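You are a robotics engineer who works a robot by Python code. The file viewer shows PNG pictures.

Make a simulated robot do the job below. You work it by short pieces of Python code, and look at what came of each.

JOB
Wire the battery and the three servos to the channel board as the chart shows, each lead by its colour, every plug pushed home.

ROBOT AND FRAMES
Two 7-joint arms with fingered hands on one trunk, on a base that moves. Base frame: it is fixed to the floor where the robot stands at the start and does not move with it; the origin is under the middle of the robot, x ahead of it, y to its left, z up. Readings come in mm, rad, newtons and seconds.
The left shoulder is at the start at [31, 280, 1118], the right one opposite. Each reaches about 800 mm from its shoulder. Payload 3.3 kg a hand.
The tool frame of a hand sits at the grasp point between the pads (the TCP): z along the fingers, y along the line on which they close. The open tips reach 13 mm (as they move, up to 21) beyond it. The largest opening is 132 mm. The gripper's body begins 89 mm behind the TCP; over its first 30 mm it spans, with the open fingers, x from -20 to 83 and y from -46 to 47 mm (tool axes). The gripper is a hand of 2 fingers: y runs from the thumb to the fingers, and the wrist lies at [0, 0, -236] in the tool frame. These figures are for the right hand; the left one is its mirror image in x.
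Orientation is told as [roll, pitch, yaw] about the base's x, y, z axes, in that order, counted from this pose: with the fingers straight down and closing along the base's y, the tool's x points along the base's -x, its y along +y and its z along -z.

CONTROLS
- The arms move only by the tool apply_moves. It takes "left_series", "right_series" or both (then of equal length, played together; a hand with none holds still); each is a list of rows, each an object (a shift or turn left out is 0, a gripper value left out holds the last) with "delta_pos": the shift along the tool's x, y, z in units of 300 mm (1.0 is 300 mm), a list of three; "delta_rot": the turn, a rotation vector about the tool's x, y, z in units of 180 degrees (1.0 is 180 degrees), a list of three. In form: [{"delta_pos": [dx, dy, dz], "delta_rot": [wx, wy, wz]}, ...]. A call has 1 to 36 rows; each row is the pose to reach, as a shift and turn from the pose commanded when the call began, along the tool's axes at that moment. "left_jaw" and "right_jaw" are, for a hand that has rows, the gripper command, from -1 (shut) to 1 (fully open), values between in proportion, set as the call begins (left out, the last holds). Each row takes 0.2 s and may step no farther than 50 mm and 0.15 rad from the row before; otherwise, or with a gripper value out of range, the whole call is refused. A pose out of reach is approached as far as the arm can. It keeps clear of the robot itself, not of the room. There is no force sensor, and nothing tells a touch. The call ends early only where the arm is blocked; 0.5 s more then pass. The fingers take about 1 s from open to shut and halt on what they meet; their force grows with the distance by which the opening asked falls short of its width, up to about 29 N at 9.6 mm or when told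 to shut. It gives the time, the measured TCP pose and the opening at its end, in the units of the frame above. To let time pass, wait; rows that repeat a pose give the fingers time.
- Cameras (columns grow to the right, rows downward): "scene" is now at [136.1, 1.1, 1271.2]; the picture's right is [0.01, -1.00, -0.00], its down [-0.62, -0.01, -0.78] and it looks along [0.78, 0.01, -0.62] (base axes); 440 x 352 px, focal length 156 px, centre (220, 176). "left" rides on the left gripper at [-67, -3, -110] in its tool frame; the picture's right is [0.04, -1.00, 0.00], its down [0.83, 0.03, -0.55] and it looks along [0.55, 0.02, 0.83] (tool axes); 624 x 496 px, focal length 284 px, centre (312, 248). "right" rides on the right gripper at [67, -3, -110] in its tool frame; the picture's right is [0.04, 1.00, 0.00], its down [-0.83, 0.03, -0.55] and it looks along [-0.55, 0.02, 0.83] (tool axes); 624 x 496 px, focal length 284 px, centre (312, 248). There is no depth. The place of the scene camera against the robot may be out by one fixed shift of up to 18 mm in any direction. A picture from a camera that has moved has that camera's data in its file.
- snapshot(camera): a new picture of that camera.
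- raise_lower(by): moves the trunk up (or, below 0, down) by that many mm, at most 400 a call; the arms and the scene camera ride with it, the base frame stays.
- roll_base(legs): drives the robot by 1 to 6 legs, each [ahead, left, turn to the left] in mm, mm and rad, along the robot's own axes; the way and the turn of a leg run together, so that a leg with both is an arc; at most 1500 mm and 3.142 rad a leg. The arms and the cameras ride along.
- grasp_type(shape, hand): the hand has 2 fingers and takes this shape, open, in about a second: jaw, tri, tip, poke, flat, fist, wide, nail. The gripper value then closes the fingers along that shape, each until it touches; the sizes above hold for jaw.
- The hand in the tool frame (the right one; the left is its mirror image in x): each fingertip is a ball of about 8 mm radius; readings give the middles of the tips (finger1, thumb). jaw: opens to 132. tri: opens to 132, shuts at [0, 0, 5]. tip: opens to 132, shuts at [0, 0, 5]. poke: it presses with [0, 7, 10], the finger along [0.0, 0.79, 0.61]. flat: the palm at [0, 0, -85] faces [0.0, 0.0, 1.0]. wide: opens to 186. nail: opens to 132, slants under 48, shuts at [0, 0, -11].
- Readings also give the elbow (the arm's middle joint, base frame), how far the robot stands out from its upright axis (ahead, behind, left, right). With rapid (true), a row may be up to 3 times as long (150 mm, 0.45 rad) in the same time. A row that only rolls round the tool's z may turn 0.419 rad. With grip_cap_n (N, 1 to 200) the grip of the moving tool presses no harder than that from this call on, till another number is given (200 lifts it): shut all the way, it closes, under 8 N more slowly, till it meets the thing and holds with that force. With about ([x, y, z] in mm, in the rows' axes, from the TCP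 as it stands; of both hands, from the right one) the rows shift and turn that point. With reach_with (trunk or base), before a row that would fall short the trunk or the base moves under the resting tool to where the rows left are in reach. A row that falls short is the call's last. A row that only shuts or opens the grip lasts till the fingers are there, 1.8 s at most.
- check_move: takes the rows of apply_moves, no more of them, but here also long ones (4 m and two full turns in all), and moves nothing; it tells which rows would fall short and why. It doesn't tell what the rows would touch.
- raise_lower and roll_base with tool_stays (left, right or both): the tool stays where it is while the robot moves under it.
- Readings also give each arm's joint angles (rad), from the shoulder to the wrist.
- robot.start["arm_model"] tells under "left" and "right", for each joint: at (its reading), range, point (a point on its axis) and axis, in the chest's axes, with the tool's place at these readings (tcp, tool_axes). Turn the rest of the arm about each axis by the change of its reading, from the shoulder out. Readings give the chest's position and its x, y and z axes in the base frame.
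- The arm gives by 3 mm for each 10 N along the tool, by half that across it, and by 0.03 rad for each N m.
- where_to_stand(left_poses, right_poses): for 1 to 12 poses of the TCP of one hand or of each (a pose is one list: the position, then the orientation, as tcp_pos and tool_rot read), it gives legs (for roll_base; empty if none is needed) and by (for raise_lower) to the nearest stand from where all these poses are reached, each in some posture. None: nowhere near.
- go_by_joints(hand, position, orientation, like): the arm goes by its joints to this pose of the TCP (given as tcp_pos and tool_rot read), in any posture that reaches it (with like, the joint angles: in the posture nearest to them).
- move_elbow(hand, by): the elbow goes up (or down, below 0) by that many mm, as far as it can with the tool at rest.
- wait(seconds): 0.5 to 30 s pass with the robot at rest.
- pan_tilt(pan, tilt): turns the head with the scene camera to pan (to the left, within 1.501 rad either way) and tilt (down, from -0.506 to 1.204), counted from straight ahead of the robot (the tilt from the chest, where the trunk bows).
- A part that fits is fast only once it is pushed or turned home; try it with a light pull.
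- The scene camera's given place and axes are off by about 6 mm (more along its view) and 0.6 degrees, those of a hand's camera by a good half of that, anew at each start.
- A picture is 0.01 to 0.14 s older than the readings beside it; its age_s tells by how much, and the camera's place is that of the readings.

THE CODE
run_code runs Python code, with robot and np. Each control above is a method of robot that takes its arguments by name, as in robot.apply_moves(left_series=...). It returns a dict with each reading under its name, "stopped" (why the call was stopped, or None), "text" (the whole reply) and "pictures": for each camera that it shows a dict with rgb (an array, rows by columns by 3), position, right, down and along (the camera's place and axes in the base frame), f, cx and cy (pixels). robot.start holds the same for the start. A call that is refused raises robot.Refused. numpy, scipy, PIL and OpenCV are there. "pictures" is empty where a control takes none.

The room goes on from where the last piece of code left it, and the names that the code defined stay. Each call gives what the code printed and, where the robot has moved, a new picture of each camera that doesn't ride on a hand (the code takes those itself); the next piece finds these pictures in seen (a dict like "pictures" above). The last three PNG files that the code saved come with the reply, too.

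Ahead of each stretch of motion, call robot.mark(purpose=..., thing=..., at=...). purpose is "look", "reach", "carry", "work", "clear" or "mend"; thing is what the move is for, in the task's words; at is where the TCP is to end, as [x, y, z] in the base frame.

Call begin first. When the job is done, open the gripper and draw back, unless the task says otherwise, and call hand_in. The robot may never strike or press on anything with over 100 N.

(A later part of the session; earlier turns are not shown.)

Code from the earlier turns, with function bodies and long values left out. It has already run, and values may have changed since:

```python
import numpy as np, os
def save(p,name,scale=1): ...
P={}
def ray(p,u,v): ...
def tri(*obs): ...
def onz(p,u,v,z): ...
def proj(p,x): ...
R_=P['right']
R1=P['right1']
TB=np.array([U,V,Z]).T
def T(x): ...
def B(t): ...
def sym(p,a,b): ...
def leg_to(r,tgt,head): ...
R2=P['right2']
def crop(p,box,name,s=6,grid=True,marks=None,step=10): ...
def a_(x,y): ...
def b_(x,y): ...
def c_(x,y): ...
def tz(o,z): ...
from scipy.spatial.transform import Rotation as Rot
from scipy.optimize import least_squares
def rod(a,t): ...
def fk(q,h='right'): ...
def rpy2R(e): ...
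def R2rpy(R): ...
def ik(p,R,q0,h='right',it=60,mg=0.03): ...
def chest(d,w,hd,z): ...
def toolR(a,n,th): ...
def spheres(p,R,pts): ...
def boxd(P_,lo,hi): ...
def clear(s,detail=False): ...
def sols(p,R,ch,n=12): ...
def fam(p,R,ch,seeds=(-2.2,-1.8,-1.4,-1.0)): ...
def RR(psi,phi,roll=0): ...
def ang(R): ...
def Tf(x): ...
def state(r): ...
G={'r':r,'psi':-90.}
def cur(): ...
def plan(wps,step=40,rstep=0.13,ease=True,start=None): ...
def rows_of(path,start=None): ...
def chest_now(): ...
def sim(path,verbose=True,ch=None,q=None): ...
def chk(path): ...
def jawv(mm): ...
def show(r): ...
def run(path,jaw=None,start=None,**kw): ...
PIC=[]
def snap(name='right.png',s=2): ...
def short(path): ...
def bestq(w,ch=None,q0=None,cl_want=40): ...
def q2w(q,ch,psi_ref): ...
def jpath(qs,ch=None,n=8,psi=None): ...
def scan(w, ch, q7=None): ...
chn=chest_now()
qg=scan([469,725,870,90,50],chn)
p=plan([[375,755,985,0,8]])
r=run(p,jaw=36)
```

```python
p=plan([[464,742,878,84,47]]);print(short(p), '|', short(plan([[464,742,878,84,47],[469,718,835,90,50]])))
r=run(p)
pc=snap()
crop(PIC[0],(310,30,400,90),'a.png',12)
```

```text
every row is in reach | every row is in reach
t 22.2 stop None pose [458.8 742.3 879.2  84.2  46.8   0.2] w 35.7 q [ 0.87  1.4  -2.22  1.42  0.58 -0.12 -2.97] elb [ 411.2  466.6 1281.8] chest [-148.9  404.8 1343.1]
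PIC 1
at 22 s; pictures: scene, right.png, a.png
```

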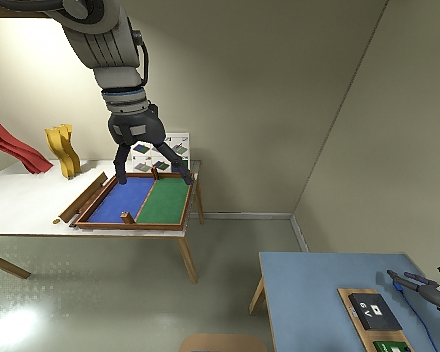

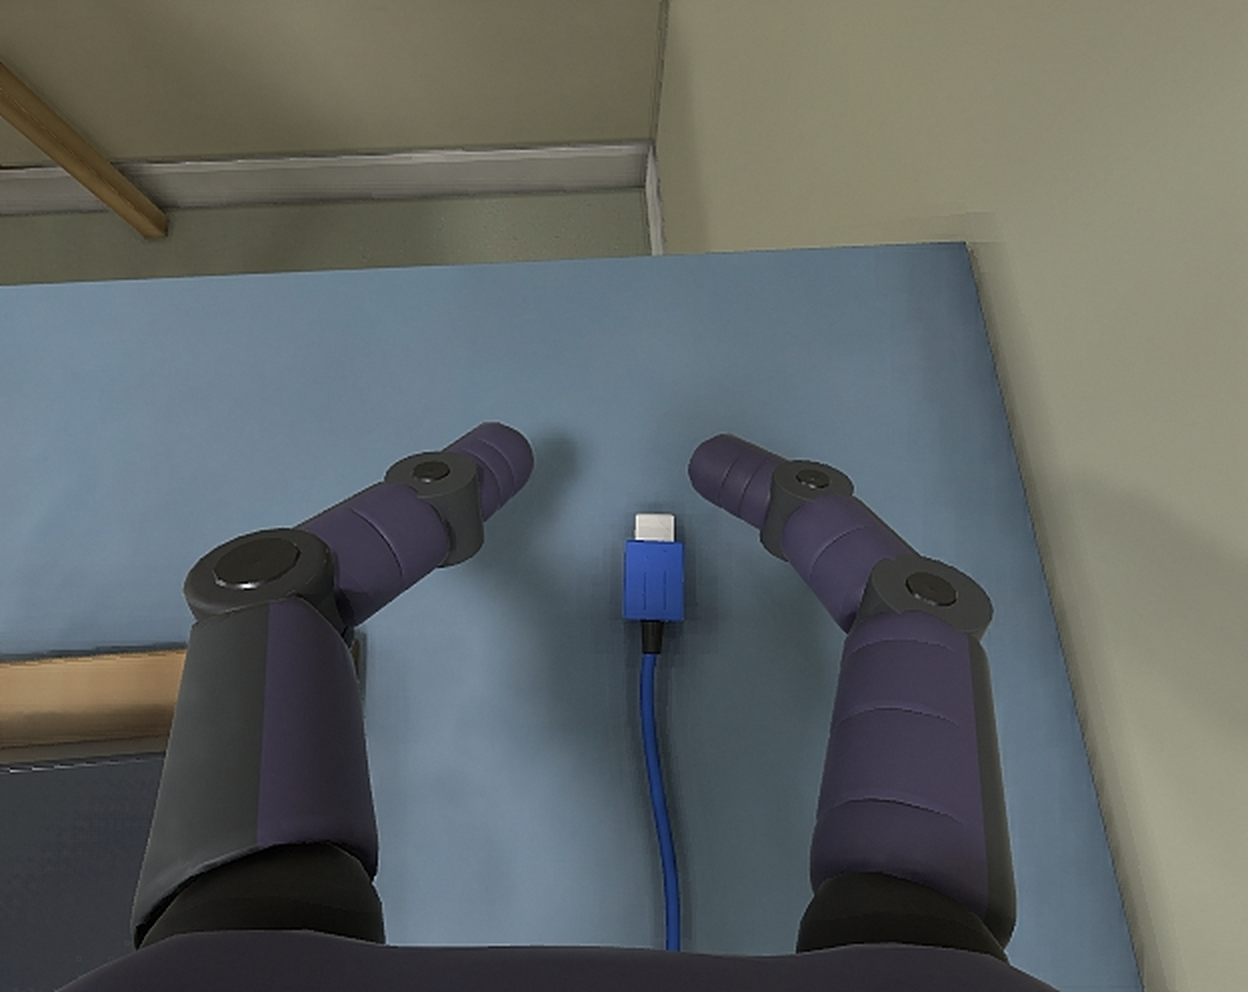

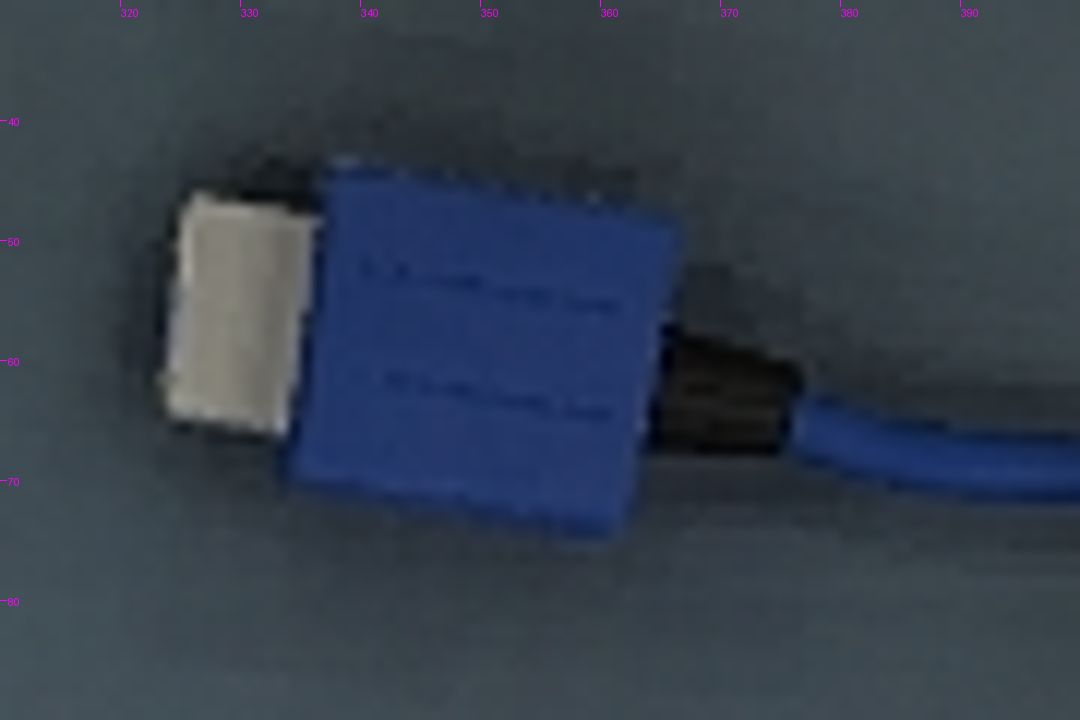

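```python
crop(PIC[1],(295,245,365,335),'a.png',12)
crop(PIC[0],(470,185,624,300),'b.png',9)
crop(PIC[1],(215,195,405,290),'c.png',7)
print(G['r']['right_fingertips'])
```

```text
[[0.4, 26.1, 6.1], [0.0, -26.5, 4.8]]
at 22 s; pictures: a.png, b.png, c.png
```

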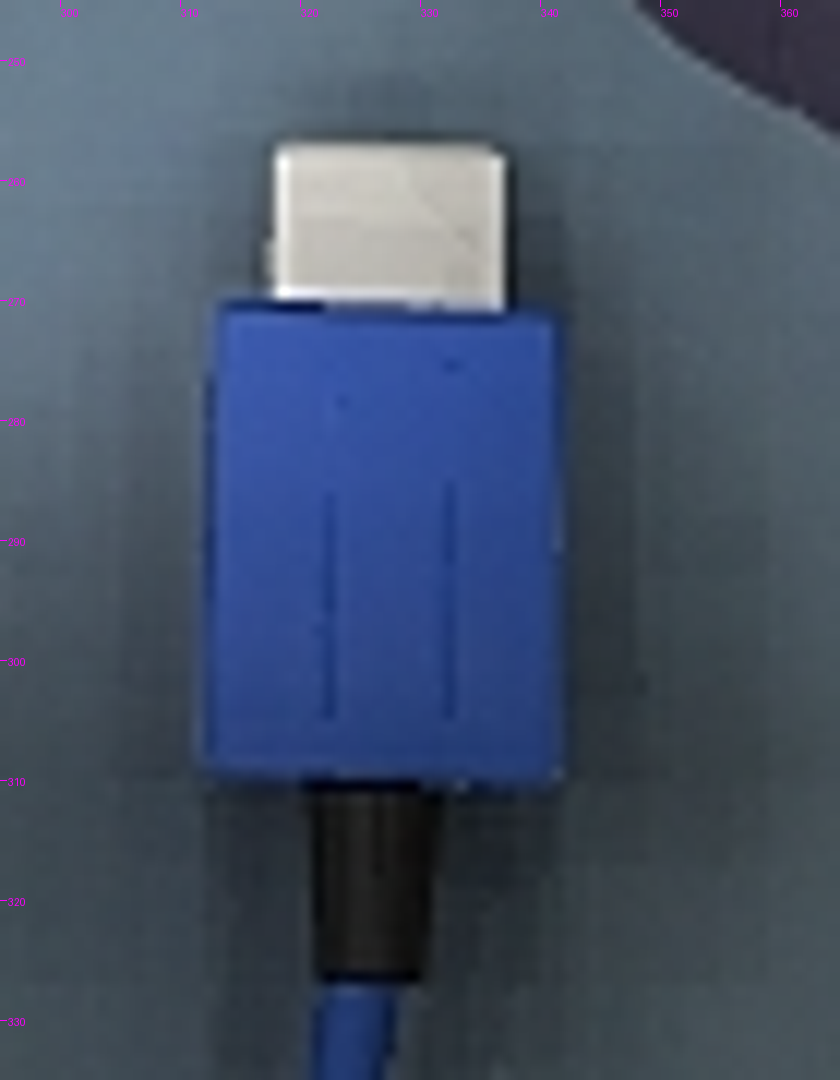

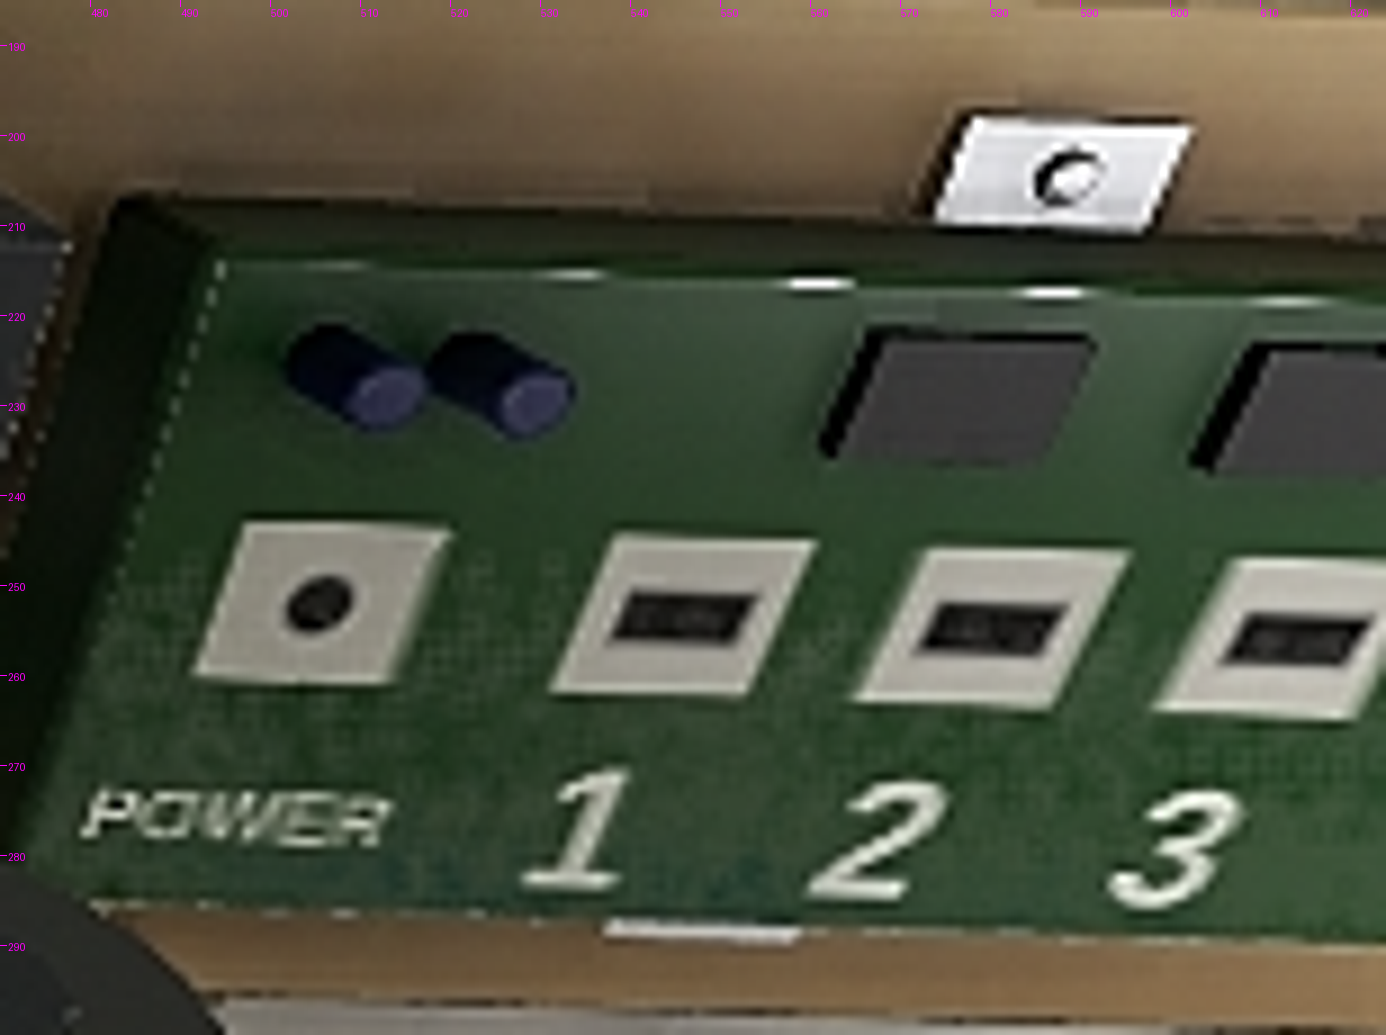

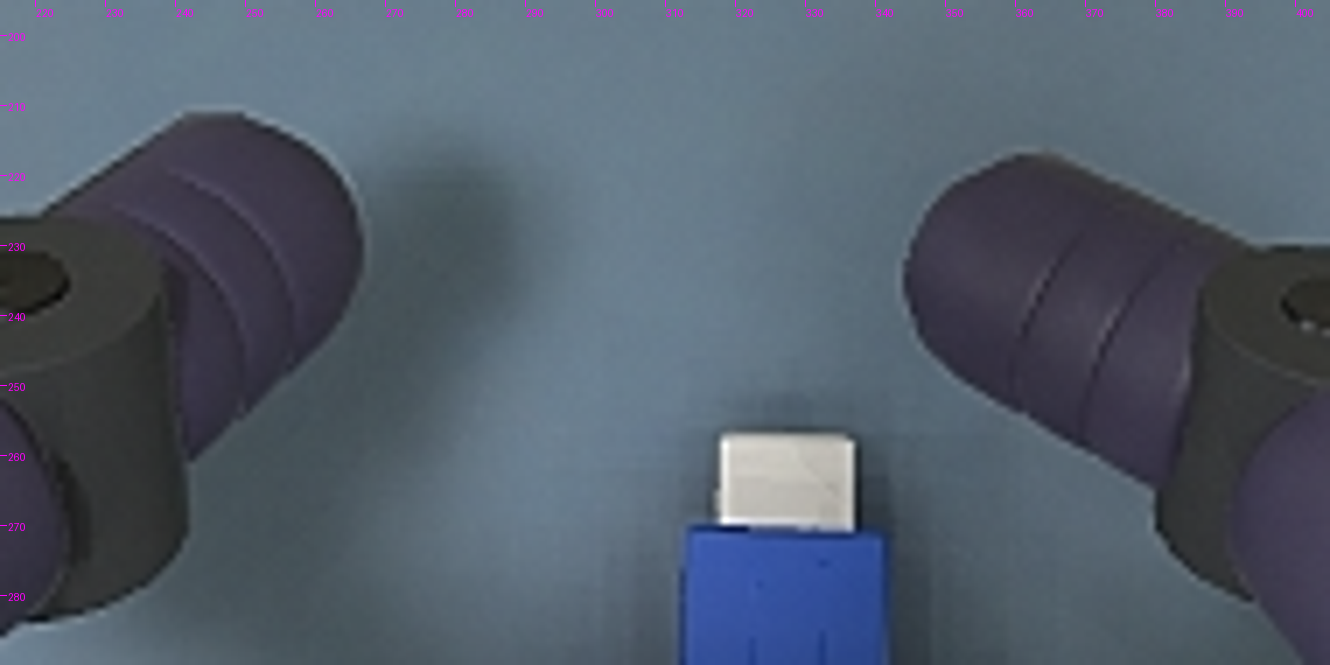

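```python
def camT(p): # camera pose in table frame (nominal)
    return Tf(p['position']),Rot.from_matrix(TB.T@np.array([p['right'],p['down'],p['along']]).T).as_matrix()
for p in PIC:
    c,Rc=camT(p);t,Rt=p['state'];print(Rt.T@(c-t),(Rt.T@Rc).T.round(4).tolist())
c,Rc=camT(PIC[1]);t,Rt=PIC[1]['state']
CT0=np.mean([p['state'][1].T@(camT(p)[0]-p['state'][0]) for p in PIC],axis=0);CR0=Rot.from_matrix([p['state'][1].T@camT(p)[1] for p in PIC]).mean().as_matrix()
VIEW={'R0':R_,'R1':R1,'R2':R2,'R3':P['right3'],0:PIC[0],1:PIC[1]}
GRP={'R0':'a','R1':'a','R2':'b'}
OBS=[]
def ob(v,org,s,**pts):
    for k,(x,y) in pts.items(): OBS.append((v,k,org[0]+x/s,org[1]+y/s))
ob(1,(295,245),12,bFL=(218,307),bFR=(560,315),bRR=(562,779),bRL=(203,773),tL=(275,144),tR=(507,147),rel=(368,982),gL=(328,720),gR=(450,720))
ob(0,(310,30),12,bFR=(330,168),bRR=(683,222),bRL=(625,525),bFL=(285,468),tR=(190,195),tL=(165,410),rel=(797,412),gR=(615,305),gL=(612,414))
ob(0,(470,185),9,sP=(320,604),s1=(685,618),s2=(993,630),s3=(1297,641),scr=(1072,178),cap1=(387,397),cap2=(536,403))
ob('R2',(360,110),8,s4=(226,314),s3=(347,319),s2=(468,324),s1=(590,329),sP=(731,335),sB=(1072,363),scr=(405,471),cap1=(742,446),cap2=(692,443),c2=(1328,96))
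ob('R3',(0,0),2,c2=(301,99),tFL=(626,292),room=(407,486))
ob(0,(0,0),2,c2=(683,580),tFL=(486,837),room=(105,97))
ob(1,(0,0),2,tBL=(966,242),room=(646,187))
ob('R2',(0,0),2,tBL=(1027,505),room=(1117,342))
TIPS=[(np.array([0,-26.3,5.3]),248.6,229.5),(np.array([0,26.2,5.5]),362.3,235.0)]
F=283.7
def pj(x,c,Rc,f=F):
    q=Rc.T@(np.asarray(x)-c);return np.array([312+f*q[0]/q[2],248+f*q[1]/q[2]])
def BA(verbose=True,sp=0.7,sr=0.002):
    names=sorted({o[1] for o in OBS if sum(q[1]==o[1] for q in OBS)>1});obs=[o for o in OBS if o[1] in names]
    views=list({o[0] for o in obs});grps=sorted({GRP[v] for v in views if v in GRP})
    X0=[]
    for n in names: X0.append(Tf(tri(*[(VIEW[o[0]],o[2],o[3]) for o in obs if o[1]==n])[0]))
    tool={}
    for v in views:
        c,Rc=camT(VIEW[v]);Rt=Rc@CR0.T;tool[v]=(c-Rt@CT0,Rt)
    nv=len(views);ng=len(grps)
    def un(x): return x[:6],x[6:6+6*nv].reshape(-1,6),x[6+6*nv:6+6*nv+3*ng].reshape(-1,3),x[6+6*nv+3*ng:].reshape(-1,3)
    def res(x,rep=False):
        k,pv,g,X=un(x);ct=CT0+k[:3];cr=Rot.from_rotvec(k[3:]/1000).as_matrix()@CR0;out=[k[:3]/2.5,k[3:]/5,(pv[:,:3]/sp).ravel(),(pv[:,3:]/1000/sr).ravel(),(g/[2,2,3]).ravel()]
        cams={}
        for i,v in enumerate(views):
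            t,Rt=tool[v];t=t+pv[i,:3];Rt=Rot.from_rotvec(pv[i,3:]/1000).as_matrix()@Rt
            if v in GRP:
                gg=g[grps.index(GRP[v])];Rz=rod([0,0,1],gg[2]/1000);t=Rz@(t-[-150,400,0])+[-150+gg[0],400+gg[1],0];Rt=Rz@Rt
            cams[v]=(t+Rt@ct,Rt@cr)
        e=np.array([pj(X[names.index(n)],*cams[v])-[u,w] for v,n,u,w in obs])
        et=np.array([pj(x_,ct,cr)-[u,w] for x_,u,w in TIPS])
        if rep: return e,et,cams,ct,cr
        return np.concatenate(out+[e.ravel()/0.4,et.ravel()/1.0])
    s=least_squares(res,np.r_[np.zeros(6+6*nv+3*ng),np.ravel(X0)],loss='soft_l1',f_scale=2)
    k,pv,g,X=un(s.x);e,et,cams,ct,cr=res(s.x,True);cov=np.linalg.pinv(s.jac.T@s.jac);sd=np.sqrt(np.diag(cov))
    G['ct'],G['cr'],G['X'],G['cams']=ct,cr,dict(zip(names,X)),cams
    if verbose:
        print('cam',k,'sd',sd[:6],'rms',e.std(),'tips',et.ravel());print('groups',grps,g)
        for v,q in zip(views,pv): print(' view',v,q)
        for i,n in enumerate(names): print(' ',n,X[i],sd[6+6*nv+3*ng+3*i:][:3])
        for o,q in zip(obs,e):
            if np.abs(q).max()>1: print('  big',o[:2],q)
BA()
```

```text
[  64.48   -1.64 -109.07] [[0.0405, 0.9992, -0.0021], [-0.832, 0.0326, -0.5538], [-0.5533, 0.0242, 0.8327]]
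[  66.12   -4.16 -110.38] [[0.0413, 0.9991, -0.0018], [-0.8336, 0.0334, -0.5514], [-0.5508, 0.0243, 0.8343]]
cam [ 0.13  2.85  2.77  4.15  0.49 -1.6 ] sd [0.72 0.41 1.11 1.56 1.79 2.47] rms 0.19713668958459224 tips [ 0.2  -0.01  1.23 -1.39]
groups ['b'] [[ 0.95 -4.87  3.64]]
 view 0 [-0.46  0.29  0.25  0.41 -2.65 -0.9 ]
 view 1 [-0.06 -0.22 -0.3  -6.58  0.79 -0.01]
 view R2 [ 0.11 -0.39 -0.22  1.66  1.3   2.99]
 view R3 [ 0.4   0.33  0.27  0.06 -1.92 -1.31]
  bFL [461.6  734.83 830.74] [0.71 0.71 4.26]
  bFR [478.63 733.22 830.76] [0.95 0.72 4.46]
  bRL [459.1  711.91 832.8 ] [0.71 0.78 4.96]
  bRR [476.14 710.36 833.89] [1.06 0.82 5.52]
  c2 [247.21 710.8  827.13] [0.9  0.82 1.65]
  cap1 [341.04 565.64 860.65] [0.89 1.23 1.72]
  cap2 [341.12 550.88 861.22] [0.9  1.28 1.72]
  gL [465.12 713.91 835.26] [0.8  0.76 5.  ]
  gR [471.55 713.66 831.06] [0.93 0.77 5.3 ]
  rel [466.05 701.61 833.9 ] [0.87 0.99 5.77]
  room [ 590.19 1609.43  -24.67] [ 3.8  10.32 13.81]
  s1 [313.5  517.34 851.6 ] [0.99 1.34 1.7 ]
  s2 [313.45 483.18 851.65] [1.03 1.43 1.69]
  s3 [313.48 449.34 851.67] [1.07 1.53 1.69]
  sP [313.39 557.27 851.1 ] [0.96 1.23 1.73]
  scr [359.72 481.58 835.78] [0.96 1.49 1.76]
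  tBL [576.97 822.53 844.16] [6.2  5.99 8.16]
  tFL [ -0.94 840.61 816.23] [1.25 1.15 1.96]
  tL [464.99 743.19 829.44] [0.73 0.76 4.06]
  tR [476.91 742.21 829.78] [0.88 0.76 4.16]
at 22 s; pictures: none, as the robot has not moved
```

```python
crop(P['right3'],(0,0,160,80),'a.png',10)
crop(PIC[0],(330,165,490,305),'b.png',8)
crop(R2,(470,195,510,225),'c.png',24)
for i in range(3):
    rr=robot.snapshot(camera='right');p=rr['pictures']['right'];print(p['position'],p['along'],[ (k,rr[k]) for k in rr if 'tcp' in k])
```

```text
[ 769.4  644.  1003. ] [-0.    0.23 -0.97] []
[ 769.4  644.  1003. ] [-0.    0.23 -0.97] []
[ 769.4  644.  1003. ] [-0.    0.23 -0.97] []
at 22 s; pictures: a.png, b.png, c.png
```

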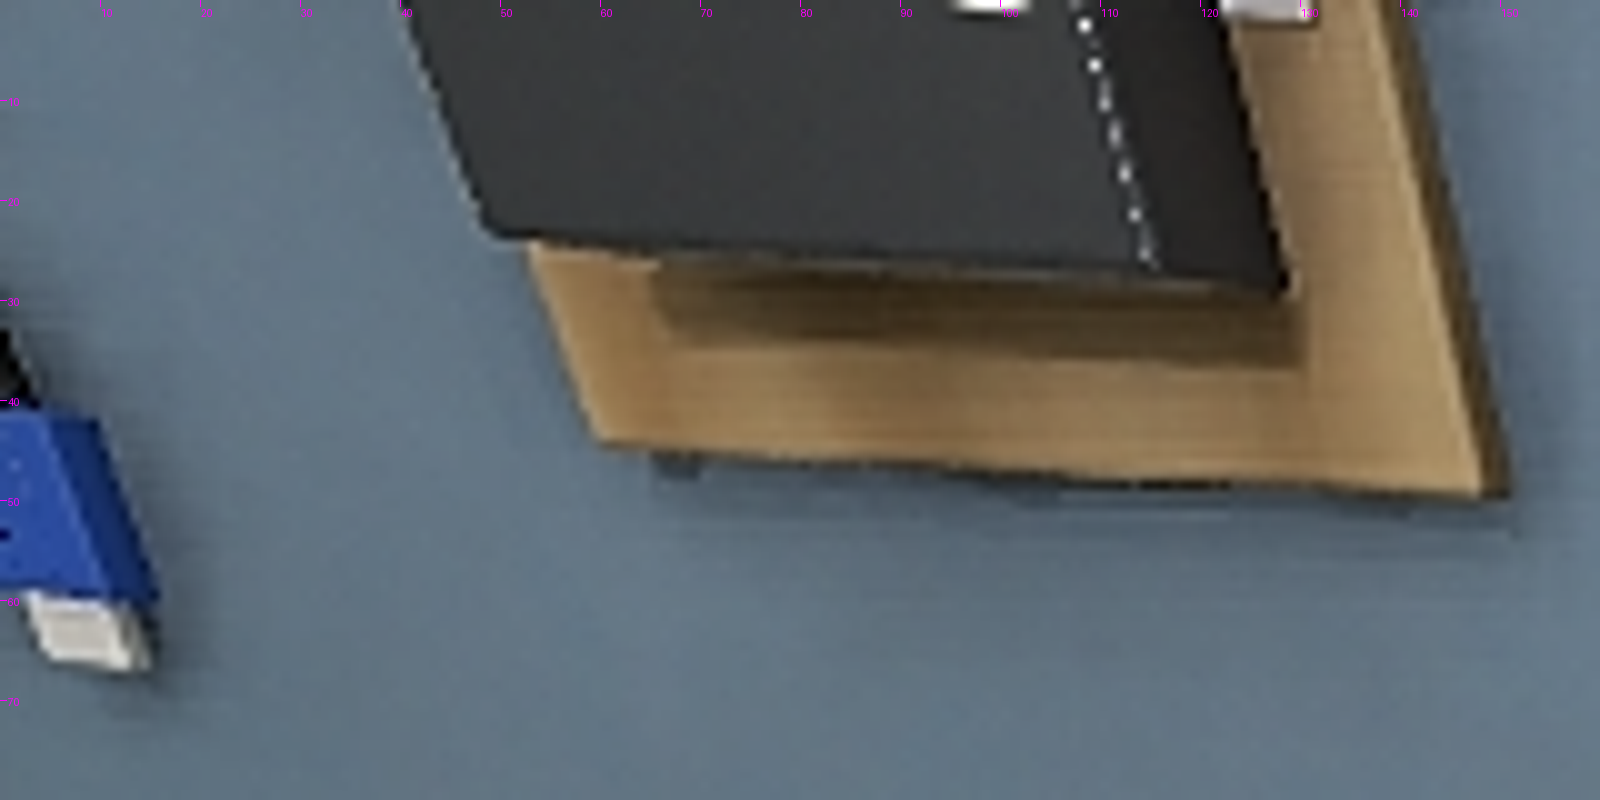

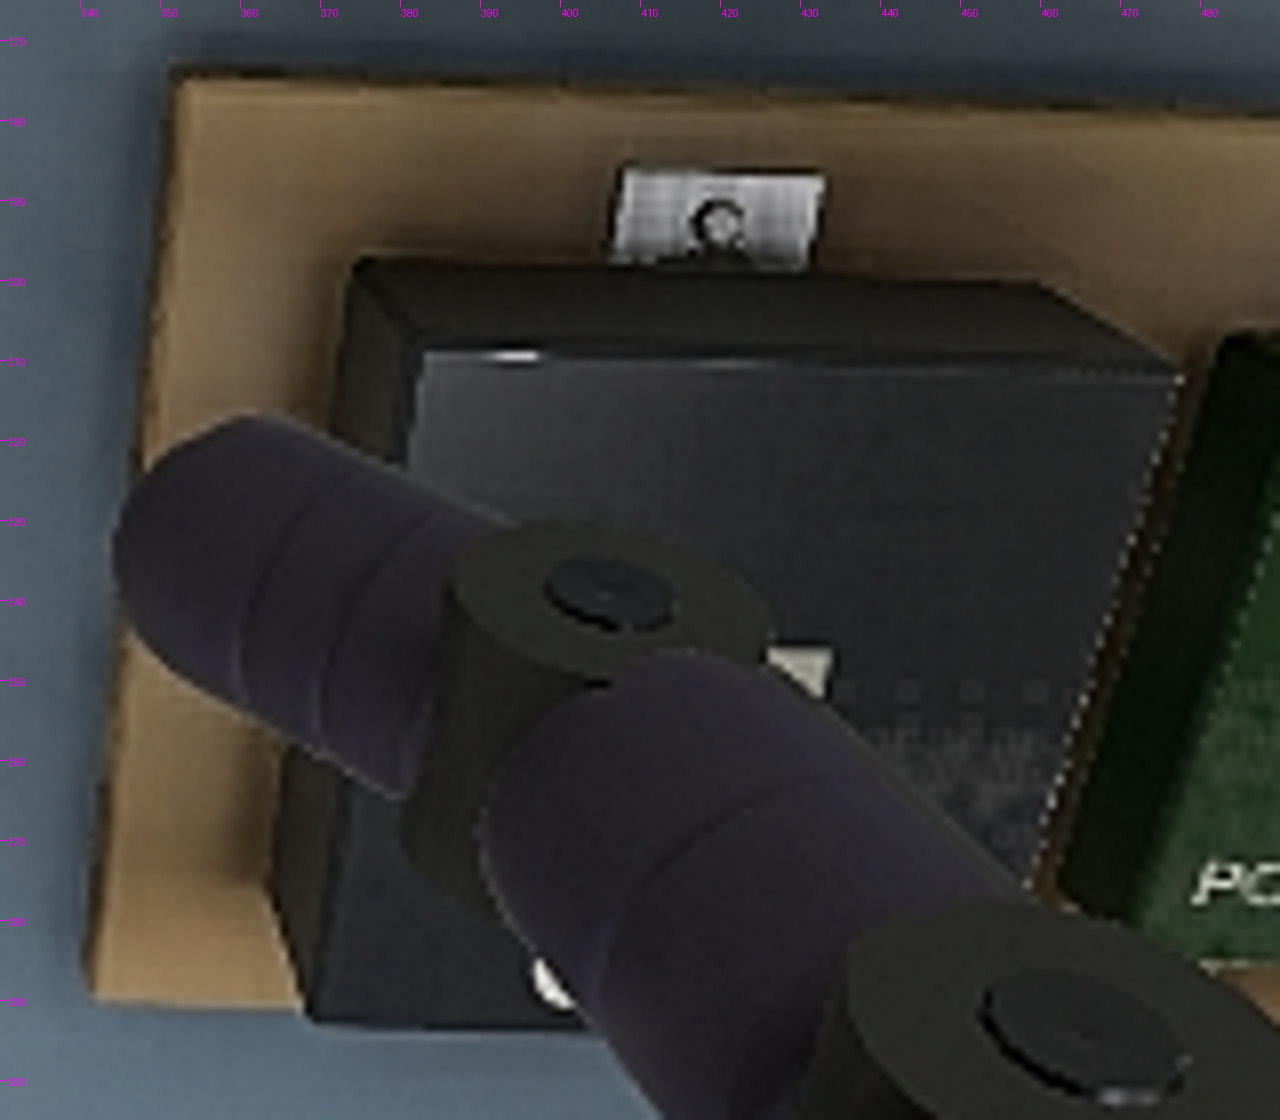

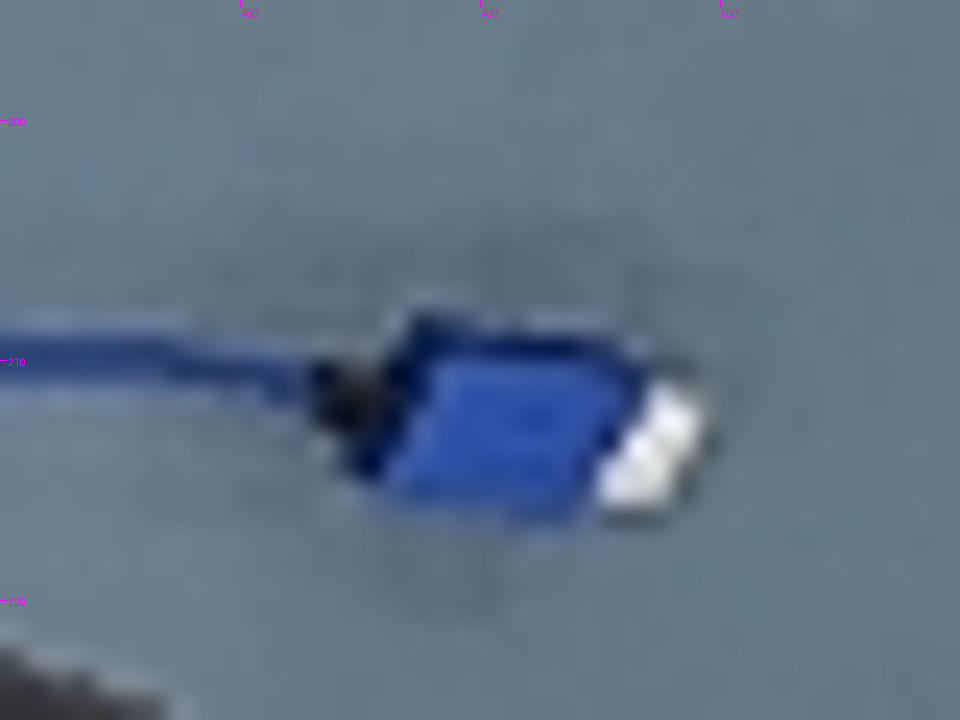

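```python
OBS[:]=[o for o in OBS if not (o[1]=='c2' and o[0] in('R3',0)) and o[1] not in('tBL',)]
ob('R3',(0,0),10,bFL=(108,596),bRL=(45,413),tL=(125,668),tR=(45,655),c2=(1480,492),c3=(597,440),batRL=(487,236),batFL=(1158,275),c2b=(1511,495),batFLb=(1290,292))
ob(0,(330,165),8,c2=(92,997),c3=(183,80),batRL=(425,352),batFL=(330,1022),batFLb=(268,890),batRR=(1185,378))
ob('R2',(470,195),24,bRL=(440,362),bRR=(385,495),bFL=(650,372),bFR=(575,522))
ob('R2',(360,110),8,c3=(1140,557),batRL=(1150,525),batFL=(1290,202),batRR=(868,510))
CT0=np.array([67.,-3,-110])
BA(sp=1.0,sr=0.003)
print(G['ct'])
c,Rc=G['cams']['R3']
def rayT(c,Rc,u,v): d=Rc@np.array([(u-312)/F,(v-248)/F,1]);return d/np.linalg.norm(d)
def below(X,v,u,w):
    c,Rc=G['cams'][v];return least_squares(lambda z:pj([X[0],X[1],z[0]],c,Rc)-[u,w],[X[2]]).x
print('plug bottom',below(G['X']['bFL'],'R3',16.0,59.9),below(G['X']['bRL'],'R3',9.8,41.9),'board bottom',below(G['X']['c2'],'R3',151.1,49.5))
for v in (0,1):
    c,Rc=G['cams'][v];Rt=Rc@G['cr'].T;print(v,c-Rt@G['ct'],ang(Rt),PIC[v]['state'][0],ang(PIC[v]['state'][1]))
```

```text
cam [-1.08  2.93  1.99  2.44  2.96 -0.47] sd [0.71 0.41 1.09 1.79 2.17 2.74] rms 0.2756987286426354 tips [ 0.49  0.58  0.5  -1.05]
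groups ['b'] [[ 1.01 -2.69 -0.54]]
 view 0 [-0.42  0.51  0.12 -0.65 -4.35 -0.77]
 view 1 [ -0.21  -0.02  -0.23 -11.4   -0.    -0.78]
 view R2 [ 0.25 -0.58 -0.67  0.57  3.6   1.01]
 view R3 [ 0.38  0.08  0.8   0.39 -3.95 -0.98]
  bFL [461.57 733.97 829.31] [0.84 0.85 2.1 ]
  bFR [478.82 732.47 828.72] [0.92 0.87 2.43]
  bRL [459.2  710.84 828.9 ] [0.84 0.85 2.14]
  bRR [476.39 709.31 830.88] [0.91 0.87 2.46]
  batFL [269.52 687.7  864.81] [0.9  0.94 1.65]
  batFLb [269.45 688.17 832.54] [0.94 0.86 1.76]
  batRL [356.37 687.52 865.79] [0.84 0.86 1.74]
  batRR [356.34 604.52 865.92] [0.94 1.03 1.85]
  c2 [249.43 710.6  830.26] [0.94 0.86 1.76]
  c3 [377.59 710.62 831.44] [0.84 0.83 1.9 ]
  cap1 [340.47 565.44 861.4 ] [1.01 1.12 1.82]
  cap2 [340.51 550.67 861.98] [1.03 1.15 1.8 ]
  gL [465.19 712.95 832.59] [0.88 0.86 3.12]
  gR [471.73 712.67 828.34] [0.94 0.87 3.36]
  rel [466.13 700.45 831.15] [0.92 0.93 3.63]
  room [ 595.41 1613.12  -34.06] [ 4.42 10.37 13.85]
  s1 [312.93 517.31 852.5 ] [1.11 1.2  1.8 ]
  s2 [312.78 483.12 852.57] [1.16 1.28 1.8 ]
  s3 [312.71 449.25 852.64] [1.21 1.36 1.81]
  sP [312.96 557.27 852.  ] [1.07 1.11 1.82]
  scr [358.98 481.11 836.61] [1.13 1.33 1.87]
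  tFL [ -0.98 840.8  814.85] [1.32 1.31 2.21]
  tL [465.06 742.53 827.62] [0.85 0.86 2.12]
  tR [477.22 741.6  827.07] [0.9  0.87 2.2 ]
  big ('R3', 'batRL') [-0.06 -1.1 ]
  big (0, 'batFL') [-1.54  0.16]
[  65.92   -0.07 -108.01]
plug bottom [820.62] [820.1] board bottom [821.43]
0 [377.2  752.2  984.22] [-0.19  8.3   0.07] [380.16 753.03 985.3 ] [-0.12  8.14  0.11]
1 [457.34 741.66 878.64] [84.22 46.19  0.12] [458.77 742.26 879.2 ] [84.24 46.75  0.2 ]
at 22 s; pictures: none, as the robot has not moved
```

```python
def toolBA(v):
    c,Rc=G['cams'][v];Rt=Rc@G['cr'].T;return np.r_[c-Rt@G['ct'],ang(Rt)]
TIP=np.array([0,0,5.4])
def tcp_for(tip,psi,phi,roll=0): return np.r_[np.array(tip,float)-RR(psi,phi,roll)@TIP,psi,phi,roll]
st=toolBA(1)
tg=tcp_for([469.0,721.6,820.5+8.3+6],84.1,48)
p=plan([tg],start=st,step=25);print(p,robot.check_move(right_series=rows_of(p,st))['text'])
r=run(p,start=st,jaw=32)
pc=snap()
crop(pc,(235,170,385,300),'a.png',8);print(r['right_fingertips'])
```

```text
[[462.97 729.63 858.53  84.16  47.09   0.06]
 [468.59 717.61 838.41  84.1   48.     0.  ]] every row is in reach
right fingertips at the last pose, as now bent (base frame): [[811.0, 665.0, 836.0], [759.0, 660.0, 836.0]]
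t 23.1 stop None pose [468.1 719.6 838.5  84.1  48.5   0. ] w 31.5 q [ 0.62  1.23 -2.24  1.15  0.82 -0.13 -2.82] elb [ 396.   480.2 1236.2] chest [-148.6  404.6 1343.1]
PIC 2
[[0.0, 23.8, 4.9], [0.0, -24.0, 4.6]]
at 23 s; pictures: scene, right.png, a.png
```

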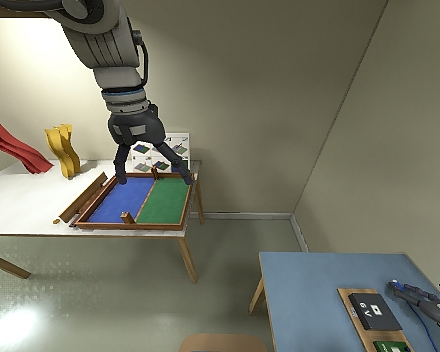

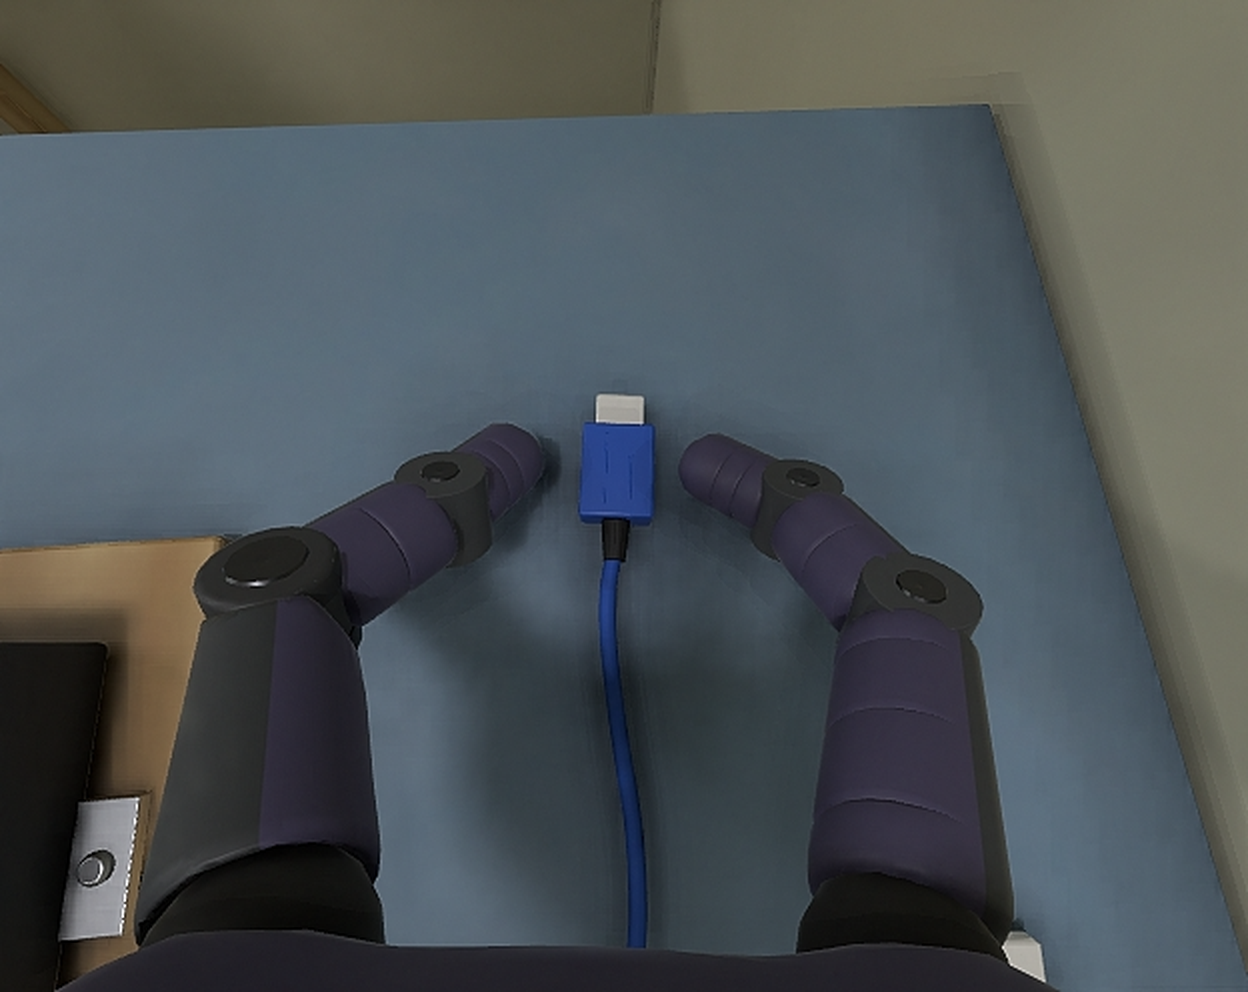

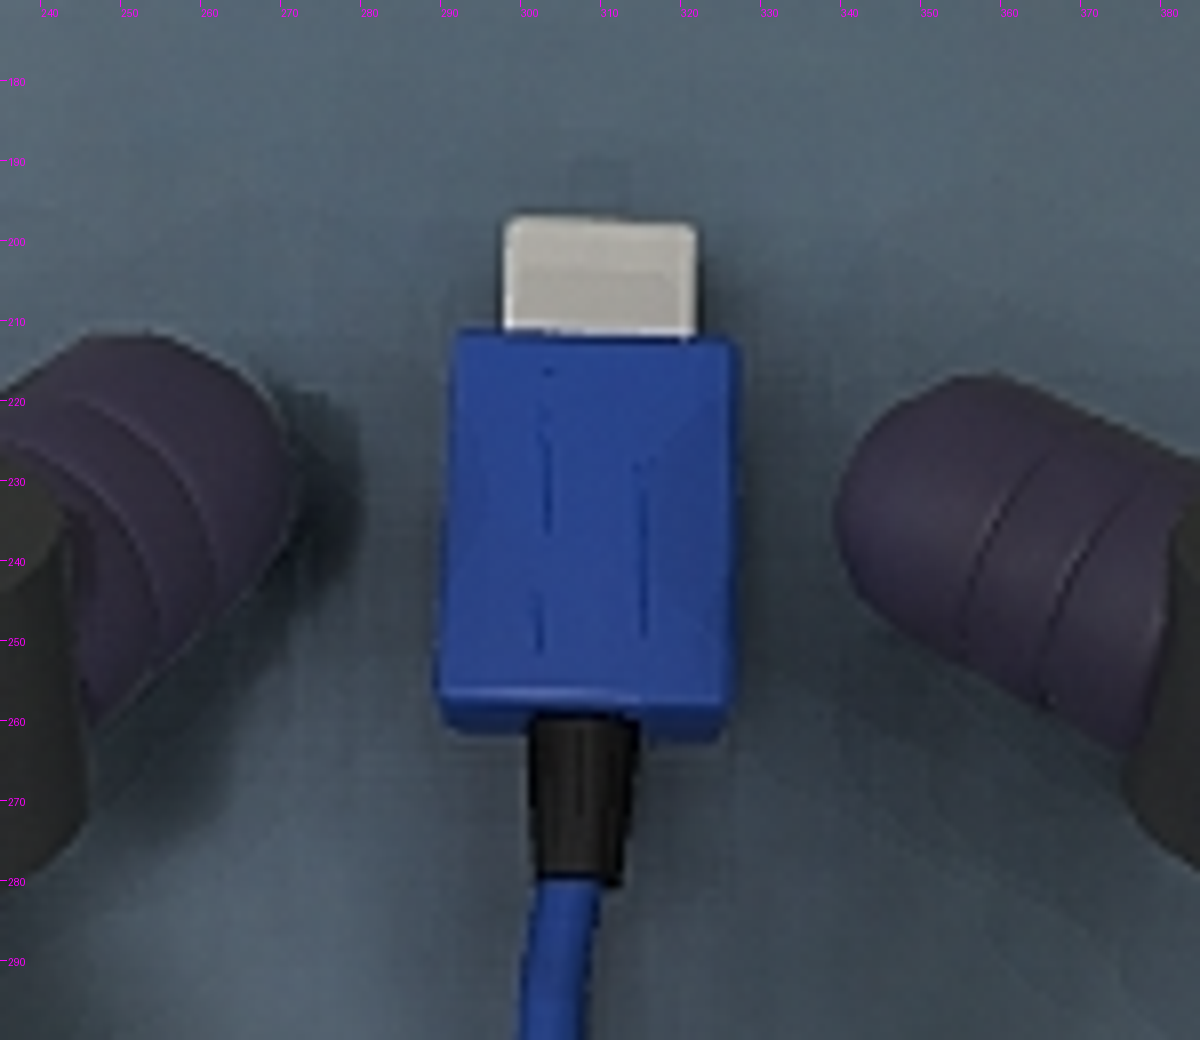

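```python
VIEW[2]=PIC[2]
ob(2,(235,170),8,bFL=(453,332),bFR=(740,341),bRR=(733,705),bRL=(438,695),tL=(505,215),tR=(698,222),rel=(578,884))
crop(PIC[2],(0,255,130,345),'a.png',10)
crop(PIC[1],(0,310,200,400),'b.png',7)
crop(PIC[2],(0,385,100,480),'c.png',9)
ob(2,(0,0),2,tBL=(989,104));ob(1,(0,0),2,tBL=(966,242))
TIPS.append((np.array([0,-24.0,4.9]),235+150/8,170+478/8));TIPS.append((np.array([0,23.9,5.2]),235+980/8,170+520/8))
OBS[:]=[o for o in OBS if o[1] not in('room','gL','gR')]
BA(sp=1.0,sr=0.003)
for v in (0,1,2): print(toolBA(v),PIC[v]['state'][0],ang(PIC[v]['state'][1]))
```

```text
cam [-0.56  3.2   1.4   4.86  2.07 -2.14] sd [0.69 0.43 0.89 2.34 2.57 2.9 ] rms 0.2675014379744526 tips [ 0.61  0.5  -0.05 -0.84  0.3   0.88 -0.08 -0.71]
groups ['b'] [[-0.07 -0.18 -0.42]]
 view 0 [-0.16  0.88 -0.42 -1.46 -1.45 -0.28]
 view 1 [-0.39  0.15  0.04 -0.23  0.32  0.63]
 view 2 [ 0.28 -0.59 -0.06  0.28 -0.17 -0.66]
 view R2 [-0.02 -0.05 -0.41 -1.59 -0.28 -0.24]
 view R3 [ 0.28 -0.35  0.91  0.52 -1.32 -0.25]
  bFL [461.41 734.56 829.82] [0.65 0.76 1.8 ]
  bFR [478.9  733.2  829.03] [0.7  0.79 1.92]
  bRL [459.21 711.58 829.61] [0.65 0.72 1.88]
  bRR [476.54 709.89 830.41] [0.71 0.73 2.05]
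  batFL [269.68 687.79 865.01] [0.79 0.89 1.49]
  batFLb [269.52 688.33 832.84] [0.83 0.81 1.62]
  batRL [356.66 687.87 865.91] [0.72 0.77 1.53]
  batRR [356.92 605.07 866.26] [0.84 0.91 1.69]
  c2 [249.47 710.66 830.47] [0.82 0.81 1.6 ]
  c3 [377.77 711.07 831.61] [0.71 0.75 1.68]
  cap1 [341.15 566.02 861.77] [0.91 0.99 1.68]
  cap2 [341.23 551.29 862.35] [0.93 1.02 1.68]
  rel [466.74 700.53 826.63] [0.68 0.72 2.32]
  s1 [313.71 517.88 852.9 ] [1.02 1.09 1.72]
  s2 [313.66 483.76 852.96] [1.08 1.16 1.75]
  s3 [313.67 449.96 853.  ] [1.13 1.23 1.8 ]
  sP [313.62 557.75 852.4 ] [0.97 1.   1.7 ]
  scr [359.79 481.92 836.88] [1.03 1.2  1.81]
  tBL [596.27 840.3  820.73] [2.75 2.88 3.22]
  tFL [ -1.43 840.29 816.44] [1.29 1.4  2.29]
  tL [464.98 743.18 827.88] [0.65 0.79 1.79]
  tR [477.2  742.29 827.25] [0.69 0.8  1.84]
  big ('R3', 'batRL') [-0.07 -1.1 ]
  big (0, 'batFL') [-1.55  0.12]
[377.47 752.57 983.68  -0.16   8.14   0.02] [380.16 753.03 985.3 ] [-0.12  8.14  0.11]
[457.16 741.83 878.92  84.3   46.82   0.2 ] [458.77 742.26 879.2 ] [84.24 46.75  0.2 ]
[467.17 717.76 838.56  84.26  48.51   0.13] [468.09 719.58 838.5 ] [84.13 48.53  0.04]
at 23 s; pictures: a.png, b.png, c.png
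```

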